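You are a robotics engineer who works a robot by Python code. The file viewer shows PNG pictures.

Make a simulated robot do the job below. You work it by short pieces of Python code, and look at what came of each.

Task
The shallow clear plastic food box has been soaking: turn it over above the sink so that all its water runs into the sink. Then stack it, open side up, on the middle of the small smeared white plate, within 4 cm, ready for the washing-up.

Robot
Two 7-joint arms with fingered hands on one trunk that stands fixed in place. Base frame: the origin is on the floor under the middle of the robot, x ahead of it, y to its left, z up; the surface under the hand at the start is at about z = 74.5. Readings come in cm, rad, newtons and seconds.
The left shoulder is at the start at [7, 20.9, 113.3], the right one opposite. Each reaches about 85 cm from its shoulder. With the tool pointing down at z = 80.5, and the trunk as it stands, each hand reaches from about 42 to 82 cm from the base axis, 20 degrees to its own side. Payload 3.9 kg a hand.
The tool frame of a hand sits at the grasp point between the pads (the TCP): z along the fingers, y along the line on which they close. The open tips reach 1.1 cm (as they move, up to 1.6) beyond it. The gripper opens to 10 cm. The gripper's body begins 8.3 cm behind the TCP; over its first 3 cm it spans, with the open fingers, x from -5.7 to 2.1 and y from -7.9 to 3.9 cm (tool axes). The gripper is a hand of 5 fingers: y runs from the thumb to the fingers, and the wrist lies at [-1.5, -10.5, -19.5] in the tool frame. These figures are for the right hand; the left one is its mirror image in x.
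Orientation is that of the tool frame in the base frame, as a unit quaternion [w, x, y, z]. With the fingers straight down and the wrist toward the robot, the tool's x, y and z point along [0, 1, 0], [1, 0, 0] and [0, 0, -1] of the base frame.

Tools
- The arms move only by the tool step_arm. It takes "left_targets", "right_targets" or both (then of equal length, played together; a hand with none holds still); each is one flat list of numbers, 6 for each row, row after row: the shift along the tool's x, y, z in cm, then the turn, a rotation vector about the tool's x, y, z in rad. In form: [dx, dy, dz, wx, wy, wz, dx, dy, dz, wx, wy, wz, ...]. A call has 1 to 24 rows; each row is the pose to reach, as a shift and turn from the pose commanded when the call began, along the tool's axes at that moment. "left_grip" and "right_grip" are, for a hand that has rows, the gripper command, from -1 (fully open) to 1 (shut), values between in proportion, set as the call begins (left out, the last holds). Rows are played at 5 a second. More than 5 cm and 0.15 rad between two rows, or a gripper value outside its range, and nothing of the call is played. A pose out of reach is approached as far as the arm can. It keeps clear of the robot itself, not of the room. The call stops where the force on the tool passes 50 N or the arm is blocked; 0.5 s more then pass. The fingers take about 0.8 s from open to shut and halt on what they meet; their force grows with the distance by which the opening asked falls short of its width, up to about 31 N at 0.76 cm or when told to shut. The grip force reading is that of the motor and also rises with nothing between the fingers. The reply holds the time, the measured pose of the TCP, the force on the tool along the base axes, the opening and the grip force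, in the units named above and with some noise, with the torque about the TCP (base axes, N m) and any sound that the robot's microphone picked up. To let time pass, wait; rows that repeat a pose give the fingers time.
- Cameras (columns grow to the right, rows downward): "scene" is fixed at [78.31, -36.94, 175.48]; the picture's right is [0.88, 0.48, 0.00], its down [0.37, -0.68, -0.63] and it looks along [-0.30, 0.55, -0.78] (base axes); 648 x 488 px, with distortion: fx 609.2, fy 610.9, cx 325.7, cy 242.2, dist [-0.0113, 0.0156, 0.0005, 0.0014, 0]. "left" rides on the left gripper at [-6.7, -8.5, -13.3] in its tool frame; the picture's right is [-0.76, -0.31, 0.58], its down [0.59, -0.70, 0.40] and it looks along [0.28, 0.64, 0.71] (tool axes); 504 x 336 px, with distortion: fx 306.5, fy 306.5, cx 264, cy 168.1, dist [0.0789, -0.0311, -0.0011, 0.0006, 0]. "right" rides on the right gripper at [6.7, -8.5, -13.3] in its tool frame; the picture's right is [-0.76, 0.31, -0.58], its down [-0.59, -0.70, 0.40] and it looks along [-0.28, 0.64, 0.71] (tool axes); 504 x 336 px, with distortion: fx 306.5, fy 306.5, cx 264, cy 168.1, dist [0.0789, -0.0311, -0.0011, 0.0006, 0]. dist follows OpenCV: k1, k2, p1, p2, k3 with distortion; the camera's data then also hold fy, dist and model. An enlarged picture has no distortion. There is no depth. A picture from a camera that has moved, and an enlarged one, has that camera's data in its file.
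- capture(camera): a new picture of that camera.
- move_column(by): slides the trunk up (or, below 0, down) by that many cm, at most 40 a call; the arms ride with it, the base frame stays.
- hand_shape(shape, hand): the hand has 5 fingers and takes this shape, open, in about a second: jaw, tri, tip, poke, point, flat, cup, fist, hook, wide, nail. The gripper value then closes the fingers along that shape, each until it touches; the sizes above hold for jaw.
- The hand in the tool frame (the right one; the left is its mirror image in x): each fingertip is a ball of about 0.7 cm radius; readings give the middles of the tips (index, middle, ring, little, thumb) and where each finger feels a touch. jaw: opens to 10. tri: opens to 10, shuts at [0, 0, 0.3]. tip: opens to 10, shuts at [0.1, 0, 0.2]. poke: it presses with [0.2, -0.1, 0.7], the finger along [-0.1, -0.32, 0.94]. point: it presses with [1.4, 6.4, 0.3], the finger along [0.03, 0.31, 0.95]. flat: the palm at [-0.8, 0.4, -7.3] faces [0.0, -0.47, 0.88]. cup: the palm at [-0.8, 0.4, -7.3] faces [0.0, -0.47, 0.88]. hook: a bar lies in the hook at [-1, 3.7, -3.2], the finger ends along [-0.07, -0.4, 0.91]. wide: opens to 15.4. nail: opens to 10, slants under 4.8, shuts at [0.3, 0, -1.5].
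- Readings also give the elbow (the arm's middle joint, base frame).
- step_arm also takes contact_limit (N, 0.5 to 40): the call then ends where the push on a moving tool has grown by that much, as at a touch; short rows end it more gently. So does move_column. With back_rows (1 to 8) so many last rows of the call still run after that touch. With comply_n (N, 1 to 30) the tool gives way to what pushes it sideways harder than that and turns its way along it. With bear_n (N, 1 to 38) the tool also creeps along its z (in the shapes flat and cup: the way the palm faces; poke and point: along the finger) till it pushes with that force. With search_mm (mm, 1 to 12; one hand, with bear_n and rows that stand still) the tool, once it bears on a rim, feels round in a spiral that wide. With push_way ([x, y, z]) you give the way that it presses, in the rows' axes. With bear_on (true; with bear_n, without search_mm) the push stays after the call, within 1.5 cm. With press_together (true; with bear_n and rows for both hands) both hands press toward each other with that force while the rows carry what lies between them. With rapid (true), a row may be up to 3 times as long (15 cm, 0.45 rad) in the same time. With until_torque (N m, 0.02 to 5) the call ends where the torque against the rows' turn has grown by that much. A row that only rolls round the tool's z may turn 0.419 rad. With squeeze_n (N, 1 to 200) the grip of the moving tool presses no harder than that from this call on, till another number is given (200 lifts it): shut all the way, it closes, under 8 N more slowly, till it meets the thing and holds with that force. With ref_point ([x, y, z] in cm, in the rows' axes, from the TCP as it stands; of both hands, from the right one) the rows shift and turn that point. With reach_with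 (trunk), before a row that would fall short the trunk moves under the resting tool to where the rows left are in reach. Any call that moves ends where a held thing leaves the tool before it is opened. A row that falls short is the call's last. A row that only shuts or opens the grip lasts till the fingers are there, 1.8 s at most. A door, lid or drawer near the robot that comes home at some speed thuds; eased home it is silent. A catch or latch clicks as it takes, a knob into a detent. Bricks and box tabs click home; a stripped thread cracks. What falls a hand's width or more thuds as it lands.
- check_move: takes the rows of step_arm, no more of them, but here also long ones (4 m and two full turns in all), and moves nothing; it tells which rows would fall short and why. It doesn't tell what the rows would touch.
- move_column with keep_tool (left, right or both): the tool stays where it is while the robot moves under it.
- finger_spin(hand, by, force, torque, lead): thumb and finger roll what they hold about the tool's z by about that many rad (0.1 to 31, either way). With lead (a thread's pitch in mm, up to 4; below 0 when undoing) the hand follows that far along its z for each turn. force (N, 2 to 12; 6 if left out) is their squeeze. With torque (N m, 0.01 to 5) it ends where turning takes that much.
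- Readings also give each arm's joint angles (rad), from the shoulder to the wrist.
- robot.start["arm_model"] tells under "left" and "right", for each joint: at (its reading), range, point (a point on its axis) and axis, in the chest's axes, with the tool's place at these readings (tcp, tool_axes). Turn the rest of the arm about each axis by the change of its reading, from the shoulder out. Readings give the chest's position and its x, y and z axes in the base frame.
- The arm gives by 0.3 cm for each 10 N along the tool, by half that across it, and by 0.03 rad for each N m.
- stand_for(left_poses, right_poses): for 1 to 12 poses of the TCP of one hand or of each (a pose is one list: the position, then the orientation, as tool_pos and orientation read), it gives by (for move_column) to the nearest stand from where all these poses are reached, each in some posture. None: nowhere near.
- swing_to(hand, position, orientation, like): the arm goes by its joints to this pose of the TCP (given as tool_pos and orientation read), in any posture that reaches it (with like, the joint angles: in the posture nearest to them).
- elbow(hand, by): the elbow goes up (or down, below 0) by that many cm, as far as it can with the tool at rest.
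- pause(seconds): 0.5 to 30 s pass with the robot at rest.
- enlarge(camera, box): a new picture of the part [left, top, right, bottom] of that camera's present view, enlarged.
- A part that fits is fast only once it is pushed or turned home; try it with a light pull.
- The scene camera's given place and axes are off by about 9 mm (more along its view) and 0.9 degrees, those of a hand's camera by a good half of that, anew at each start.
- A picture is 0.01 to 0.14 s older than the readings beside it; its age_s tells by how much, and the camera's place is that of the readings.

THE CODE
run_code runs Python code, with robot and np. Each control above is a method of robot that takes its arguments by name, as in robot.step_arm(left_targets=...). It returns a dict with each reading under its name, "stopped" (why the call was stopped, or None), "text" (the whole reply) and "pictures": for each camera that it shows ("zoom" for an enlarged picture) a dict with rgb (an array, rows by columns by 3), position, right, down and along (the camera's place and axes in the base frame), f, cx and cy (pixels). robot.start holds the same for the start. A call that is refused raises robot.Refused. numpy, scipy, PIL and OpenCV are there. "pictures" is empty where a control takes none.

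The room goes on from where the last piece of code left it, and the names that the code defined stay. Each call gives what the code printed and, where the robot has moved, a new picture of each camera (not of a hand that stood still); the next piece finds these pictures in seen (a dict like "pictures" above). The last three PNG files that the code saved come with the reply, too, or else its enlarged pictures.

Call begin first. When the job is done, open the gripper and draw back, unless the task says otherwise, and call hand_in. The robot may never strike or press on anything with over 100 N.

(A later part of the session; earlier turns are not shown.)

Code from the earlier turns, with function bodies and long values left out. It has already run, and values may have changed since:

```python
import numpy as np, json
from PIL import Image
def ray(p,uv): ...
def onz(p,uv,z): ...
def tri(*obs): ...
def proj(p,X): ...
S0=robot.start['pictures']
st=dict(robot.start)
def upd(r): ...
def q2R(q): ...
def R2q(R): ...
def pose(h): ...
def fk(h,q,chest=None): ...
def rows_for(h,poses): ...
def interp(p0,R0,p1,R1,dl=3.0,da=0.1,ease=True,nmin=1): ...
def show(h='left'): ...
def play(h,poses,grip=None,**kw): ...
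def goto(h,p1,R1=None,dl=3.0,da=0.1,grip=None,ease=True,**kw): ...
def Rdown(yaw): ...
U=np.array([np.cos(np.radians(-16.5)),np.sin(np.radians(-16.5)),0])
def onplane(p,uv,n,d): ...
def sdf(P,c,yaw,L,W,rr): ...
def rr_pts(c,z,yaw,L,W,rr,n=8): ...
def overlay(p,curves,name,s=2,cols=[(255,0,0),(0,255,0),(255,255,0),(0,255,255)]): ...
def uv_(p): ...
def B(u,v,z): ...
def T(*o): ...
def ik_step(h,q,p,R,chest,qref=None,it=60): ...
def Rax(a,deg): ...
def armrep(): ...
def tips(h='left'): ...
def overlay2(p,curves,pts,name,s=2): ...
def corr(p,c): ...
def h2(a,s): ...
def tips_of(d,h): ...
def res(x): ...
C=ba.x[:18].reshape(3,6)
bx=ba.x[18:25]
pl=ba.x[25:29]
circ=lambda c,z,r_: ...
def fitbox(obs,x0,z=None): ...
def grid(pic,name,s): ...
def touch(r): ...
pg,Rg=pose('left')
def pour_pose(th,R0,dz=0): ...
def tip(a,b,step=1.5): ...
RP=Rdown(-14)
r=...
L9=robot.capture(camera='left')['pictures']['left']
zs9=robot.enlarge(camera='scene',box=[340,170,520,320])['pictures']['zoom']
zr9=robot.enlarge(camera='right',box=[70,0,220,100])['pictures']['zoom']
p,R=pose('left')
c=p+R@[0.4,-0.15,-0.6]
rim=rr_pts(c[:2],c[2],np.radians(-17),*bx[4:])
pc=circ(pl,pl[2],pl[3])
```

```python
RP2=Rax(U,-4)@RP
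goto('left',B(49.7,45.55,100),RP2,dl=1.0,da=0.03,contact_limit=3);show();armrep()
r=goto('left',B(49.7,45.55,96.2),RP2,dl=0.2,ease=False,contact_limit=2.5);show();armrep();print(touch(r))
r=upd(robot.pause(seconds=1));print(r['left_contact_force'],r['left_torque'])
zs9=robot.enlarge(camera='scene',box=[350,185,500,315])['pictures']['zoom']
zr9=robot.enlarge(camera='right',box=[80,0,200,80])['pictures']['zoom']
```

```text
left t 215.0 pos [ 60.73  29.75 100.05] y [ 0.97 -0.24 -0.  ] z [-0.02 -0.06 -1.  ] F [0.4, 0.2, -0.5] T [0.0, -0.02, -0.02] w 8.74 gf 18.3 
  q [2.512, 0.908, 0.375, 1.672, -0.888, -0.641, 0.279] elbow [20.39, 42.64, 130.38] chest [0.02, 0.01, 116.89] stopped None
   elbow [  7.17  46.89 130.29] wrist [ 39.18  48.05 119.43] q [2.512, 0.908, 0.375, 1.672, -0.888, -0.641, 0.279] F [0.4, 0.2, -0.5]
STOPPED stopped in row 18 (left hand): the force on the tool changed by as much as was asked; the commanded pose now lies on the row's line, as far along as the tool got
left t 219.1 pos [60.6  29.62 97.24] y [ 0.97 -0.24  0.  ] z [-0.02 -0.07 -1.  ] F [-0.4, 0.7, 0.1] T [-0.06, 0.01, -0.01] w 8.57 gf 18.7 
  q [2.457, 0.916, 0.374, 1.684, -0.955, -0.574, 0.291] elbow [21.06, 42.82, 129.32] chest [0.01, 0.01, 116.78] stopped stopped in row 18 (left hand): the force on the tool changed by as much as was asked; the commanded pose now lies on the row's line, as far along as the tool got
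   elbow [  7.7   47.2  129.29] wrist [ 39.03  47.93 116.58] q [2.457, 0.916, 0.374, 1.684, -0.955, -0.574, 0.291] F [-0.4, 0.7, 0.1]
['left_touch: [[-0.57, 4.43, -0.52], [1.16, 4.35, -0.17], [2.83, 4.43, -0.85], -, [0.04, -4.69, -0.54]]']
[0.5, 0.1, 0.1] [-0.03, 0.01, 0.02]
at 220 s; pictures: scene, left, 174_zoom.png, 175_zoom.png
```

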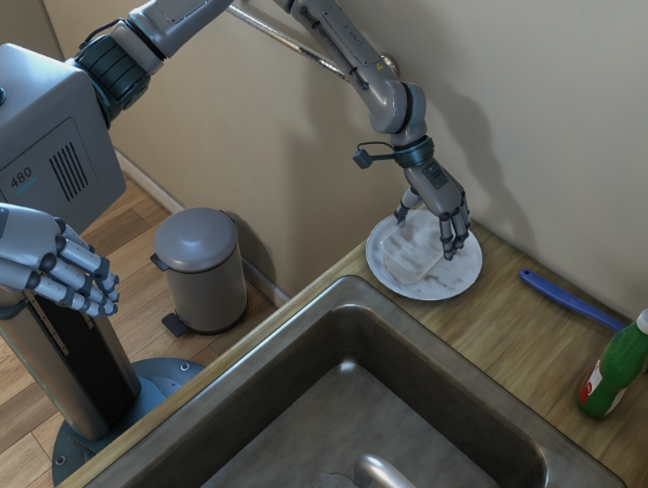

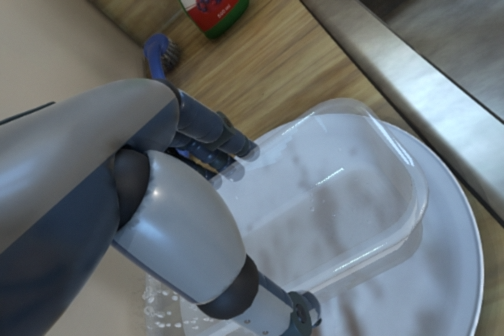

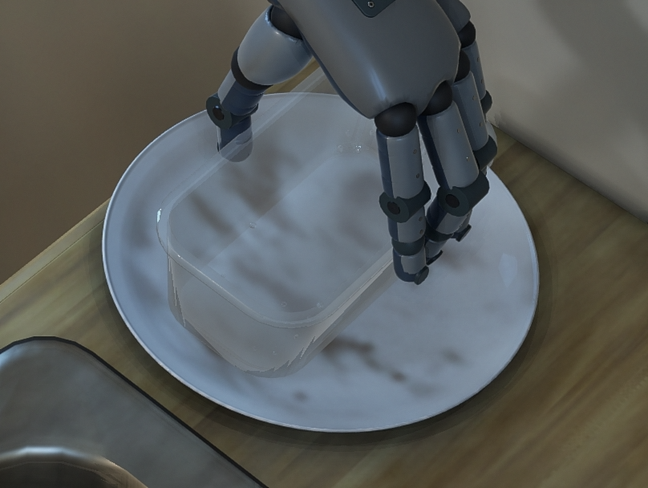

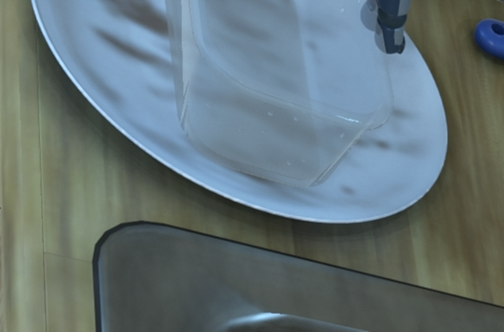

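```python
r=upd(robot.step_arm(left_targets=[0]*18,left_grip=1,squeeze_n=4));print(touch(r),r['left_contact_force'])
r=upd(robot.step_arm(left_targets=[0]*18,left_grip=-0.25));print(touch(r),r['left_grip_width'])
r=upd(robot.step_arm(left_targets=[0]*18,left_grip=-0.5));print(touch(r),r['left_grip_width'])
p,R=pose('left')
r=goto('left',p+[0,0,8],R,dl=1.5,contact_limit=4);show();armrep();print(touch(r))
```

```text
['left_touch: [[-0.53, 4.31, -0.64], [1.14, 4.33, -0.08], [2.76, 4.34, -0.78], -, [0.1, -4.73, -0.36]]'] [1.0, -1.3, -0.1]
[] 9.62
[] 11.62
left t 227.2 pos [ 60.64  29.53 105.2 ] y [ 0.97 -0.25 -0.  ] z [-0.02 -0.07 -1.  ] F [-0.1, -0.4, 0.7] T [-0.02, 0.02, 0.02] w 11.62 gf 0.0 
  q [2.601, 0.909, 0.407, 1.649, -0.794, -0.782, 0.284] elbow [19.0, 42.74, 131.17] chest [0.01, -0.01, 116.78] stopped None
   elbow [  5.98  46.48 131.35] wrist [ 39.09  47.97 124.6 ] q [2.601, 0.909, 0.407, 1.649, -0.794, -0.782, 0.284] F [-0.1, -0.4, 0.7]
[]
at 227 s; pictures: scene, left
```

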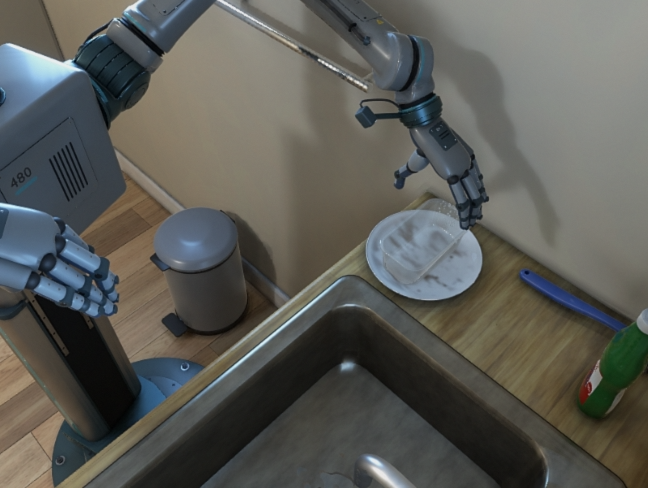

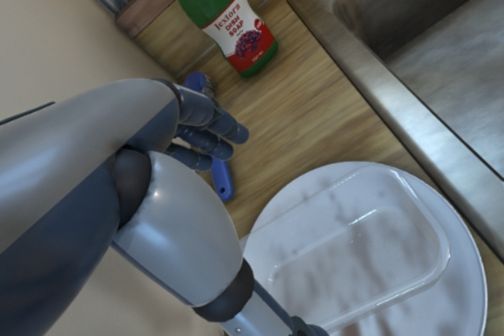

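```python
r=goto('left',(52,32,119),Rdown(0),dl=2.5);show();armrep()
upd(robot.pause(seconds=3))
zlA=robot.enlarge(camera='left',box=[260,110,504,336])['pictures']['zoom']
zsA=robot.enlarge(camera='scene',box=[350,185,500,315])['pictures']['zoom']
ideal=rr_pts(pl[:2],97.9,np.radians(-17),*bx[4:])
overlay(corr(zlA,C[1]),[ideal,pc],'a.png',s=2);overlay(corr(zsA,C[0]),[ideal,pc],'b.png',s=1.5)
SE=robot.capture(camera='scene')['pictures']['scene']
Image.fromarray(np.hstack([S0['scene']['rgb'],SE['rgb']])).save('c.png')
```

```text
left t 229.8 pos [ 52.04  31.91 118.81] y [ 1. -0. -0.] z [-0.  0. -1.] F [0.1, -0.1, -0.2] T [-0.02, -0.01, -0.01] w 11.62 gf 0.2 
  q [2.943, 1.173, 0.614, 1.85, -0.955, -1.48, 0.942] elbow [12.13, 46.67, 129.01] chest [-0.06, -0.04, 116.98] stopped None
   elbow [ -1.93  48.16 128.99] wrist [ 30.23  43.78 138.49] q [2.943, 1.173, 0.614, 1.85, -0.955, -1.48, 0.942] F [0.1, -0.1, -0.2]
at 233 s; pictures: scene, left, a.png, b.png, c.png
```

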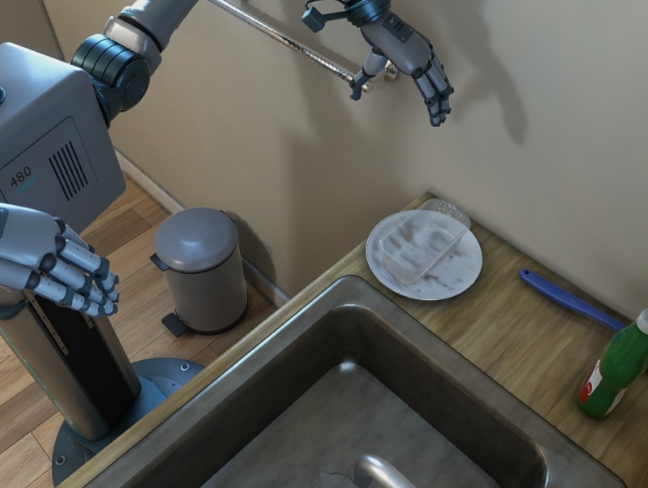

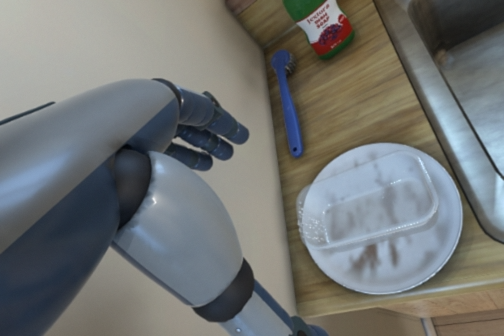

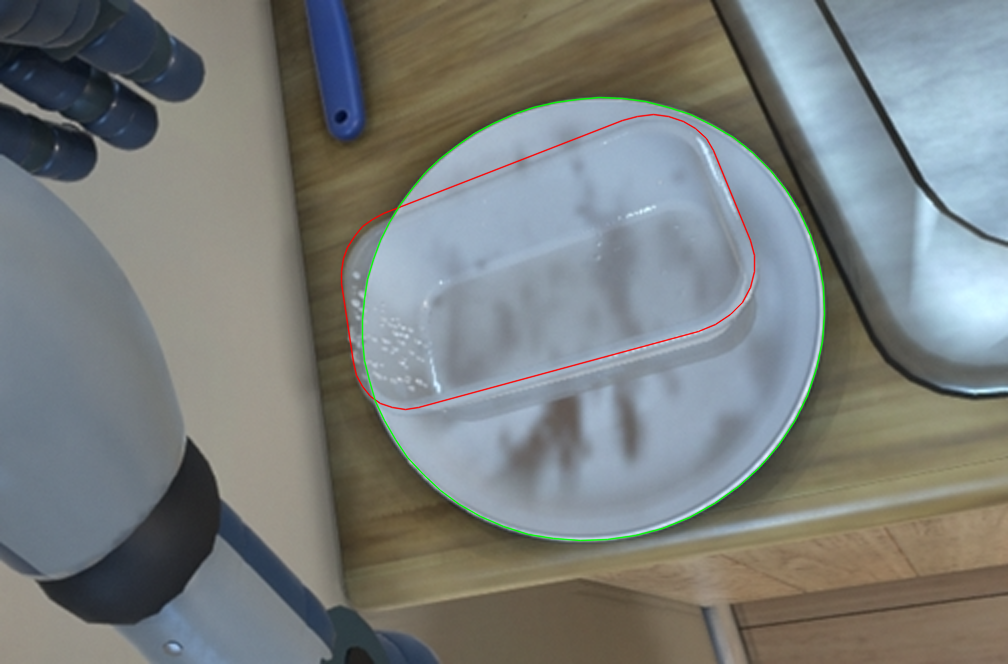

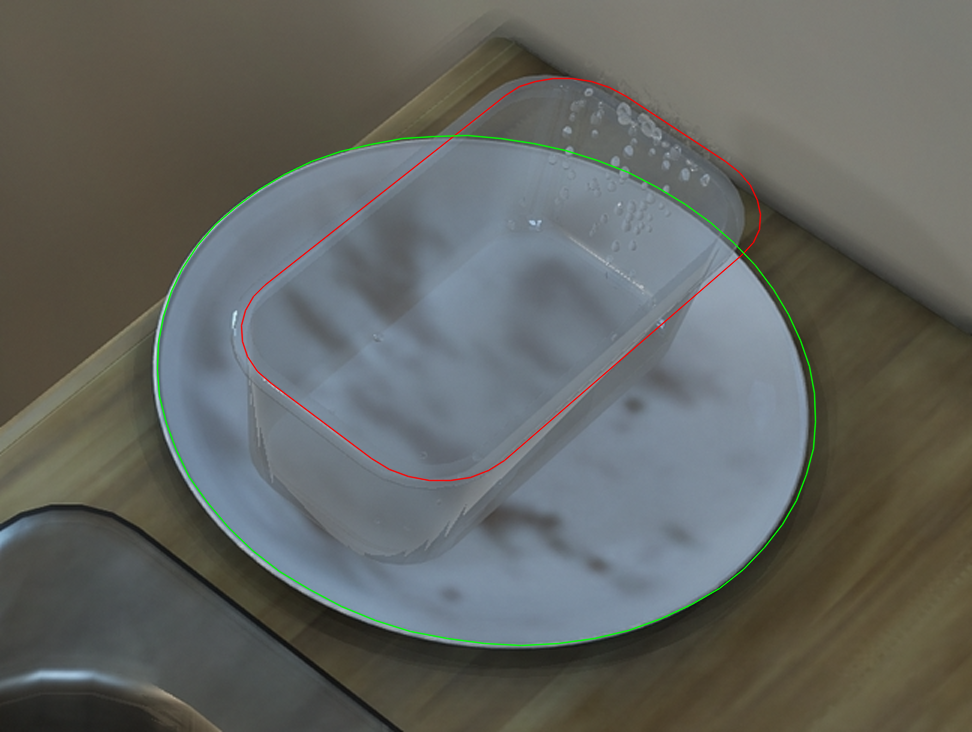

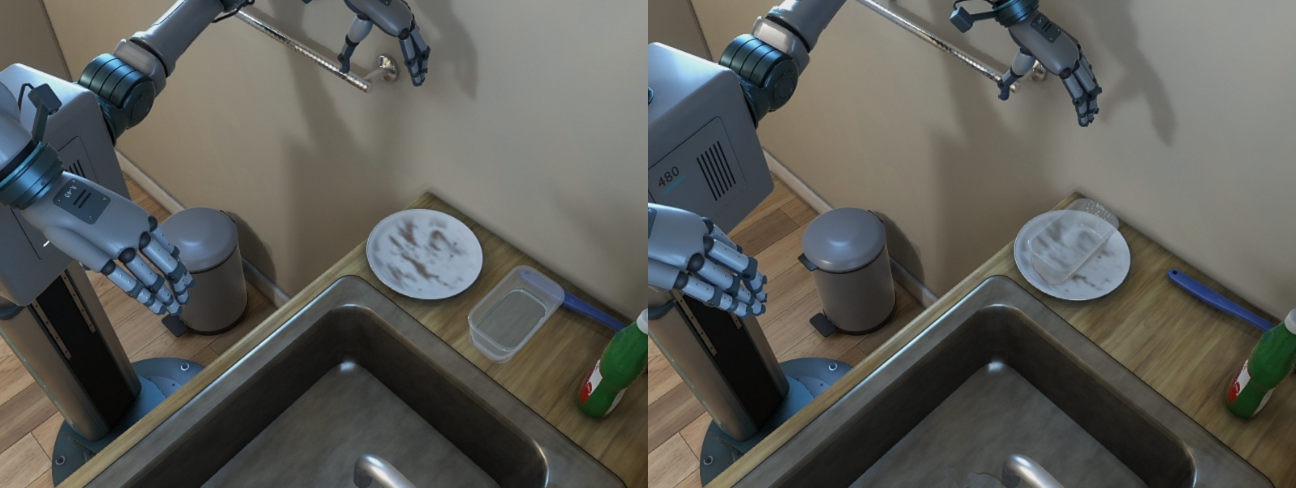

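Request:
hand_in()

```text
Handed in.
```

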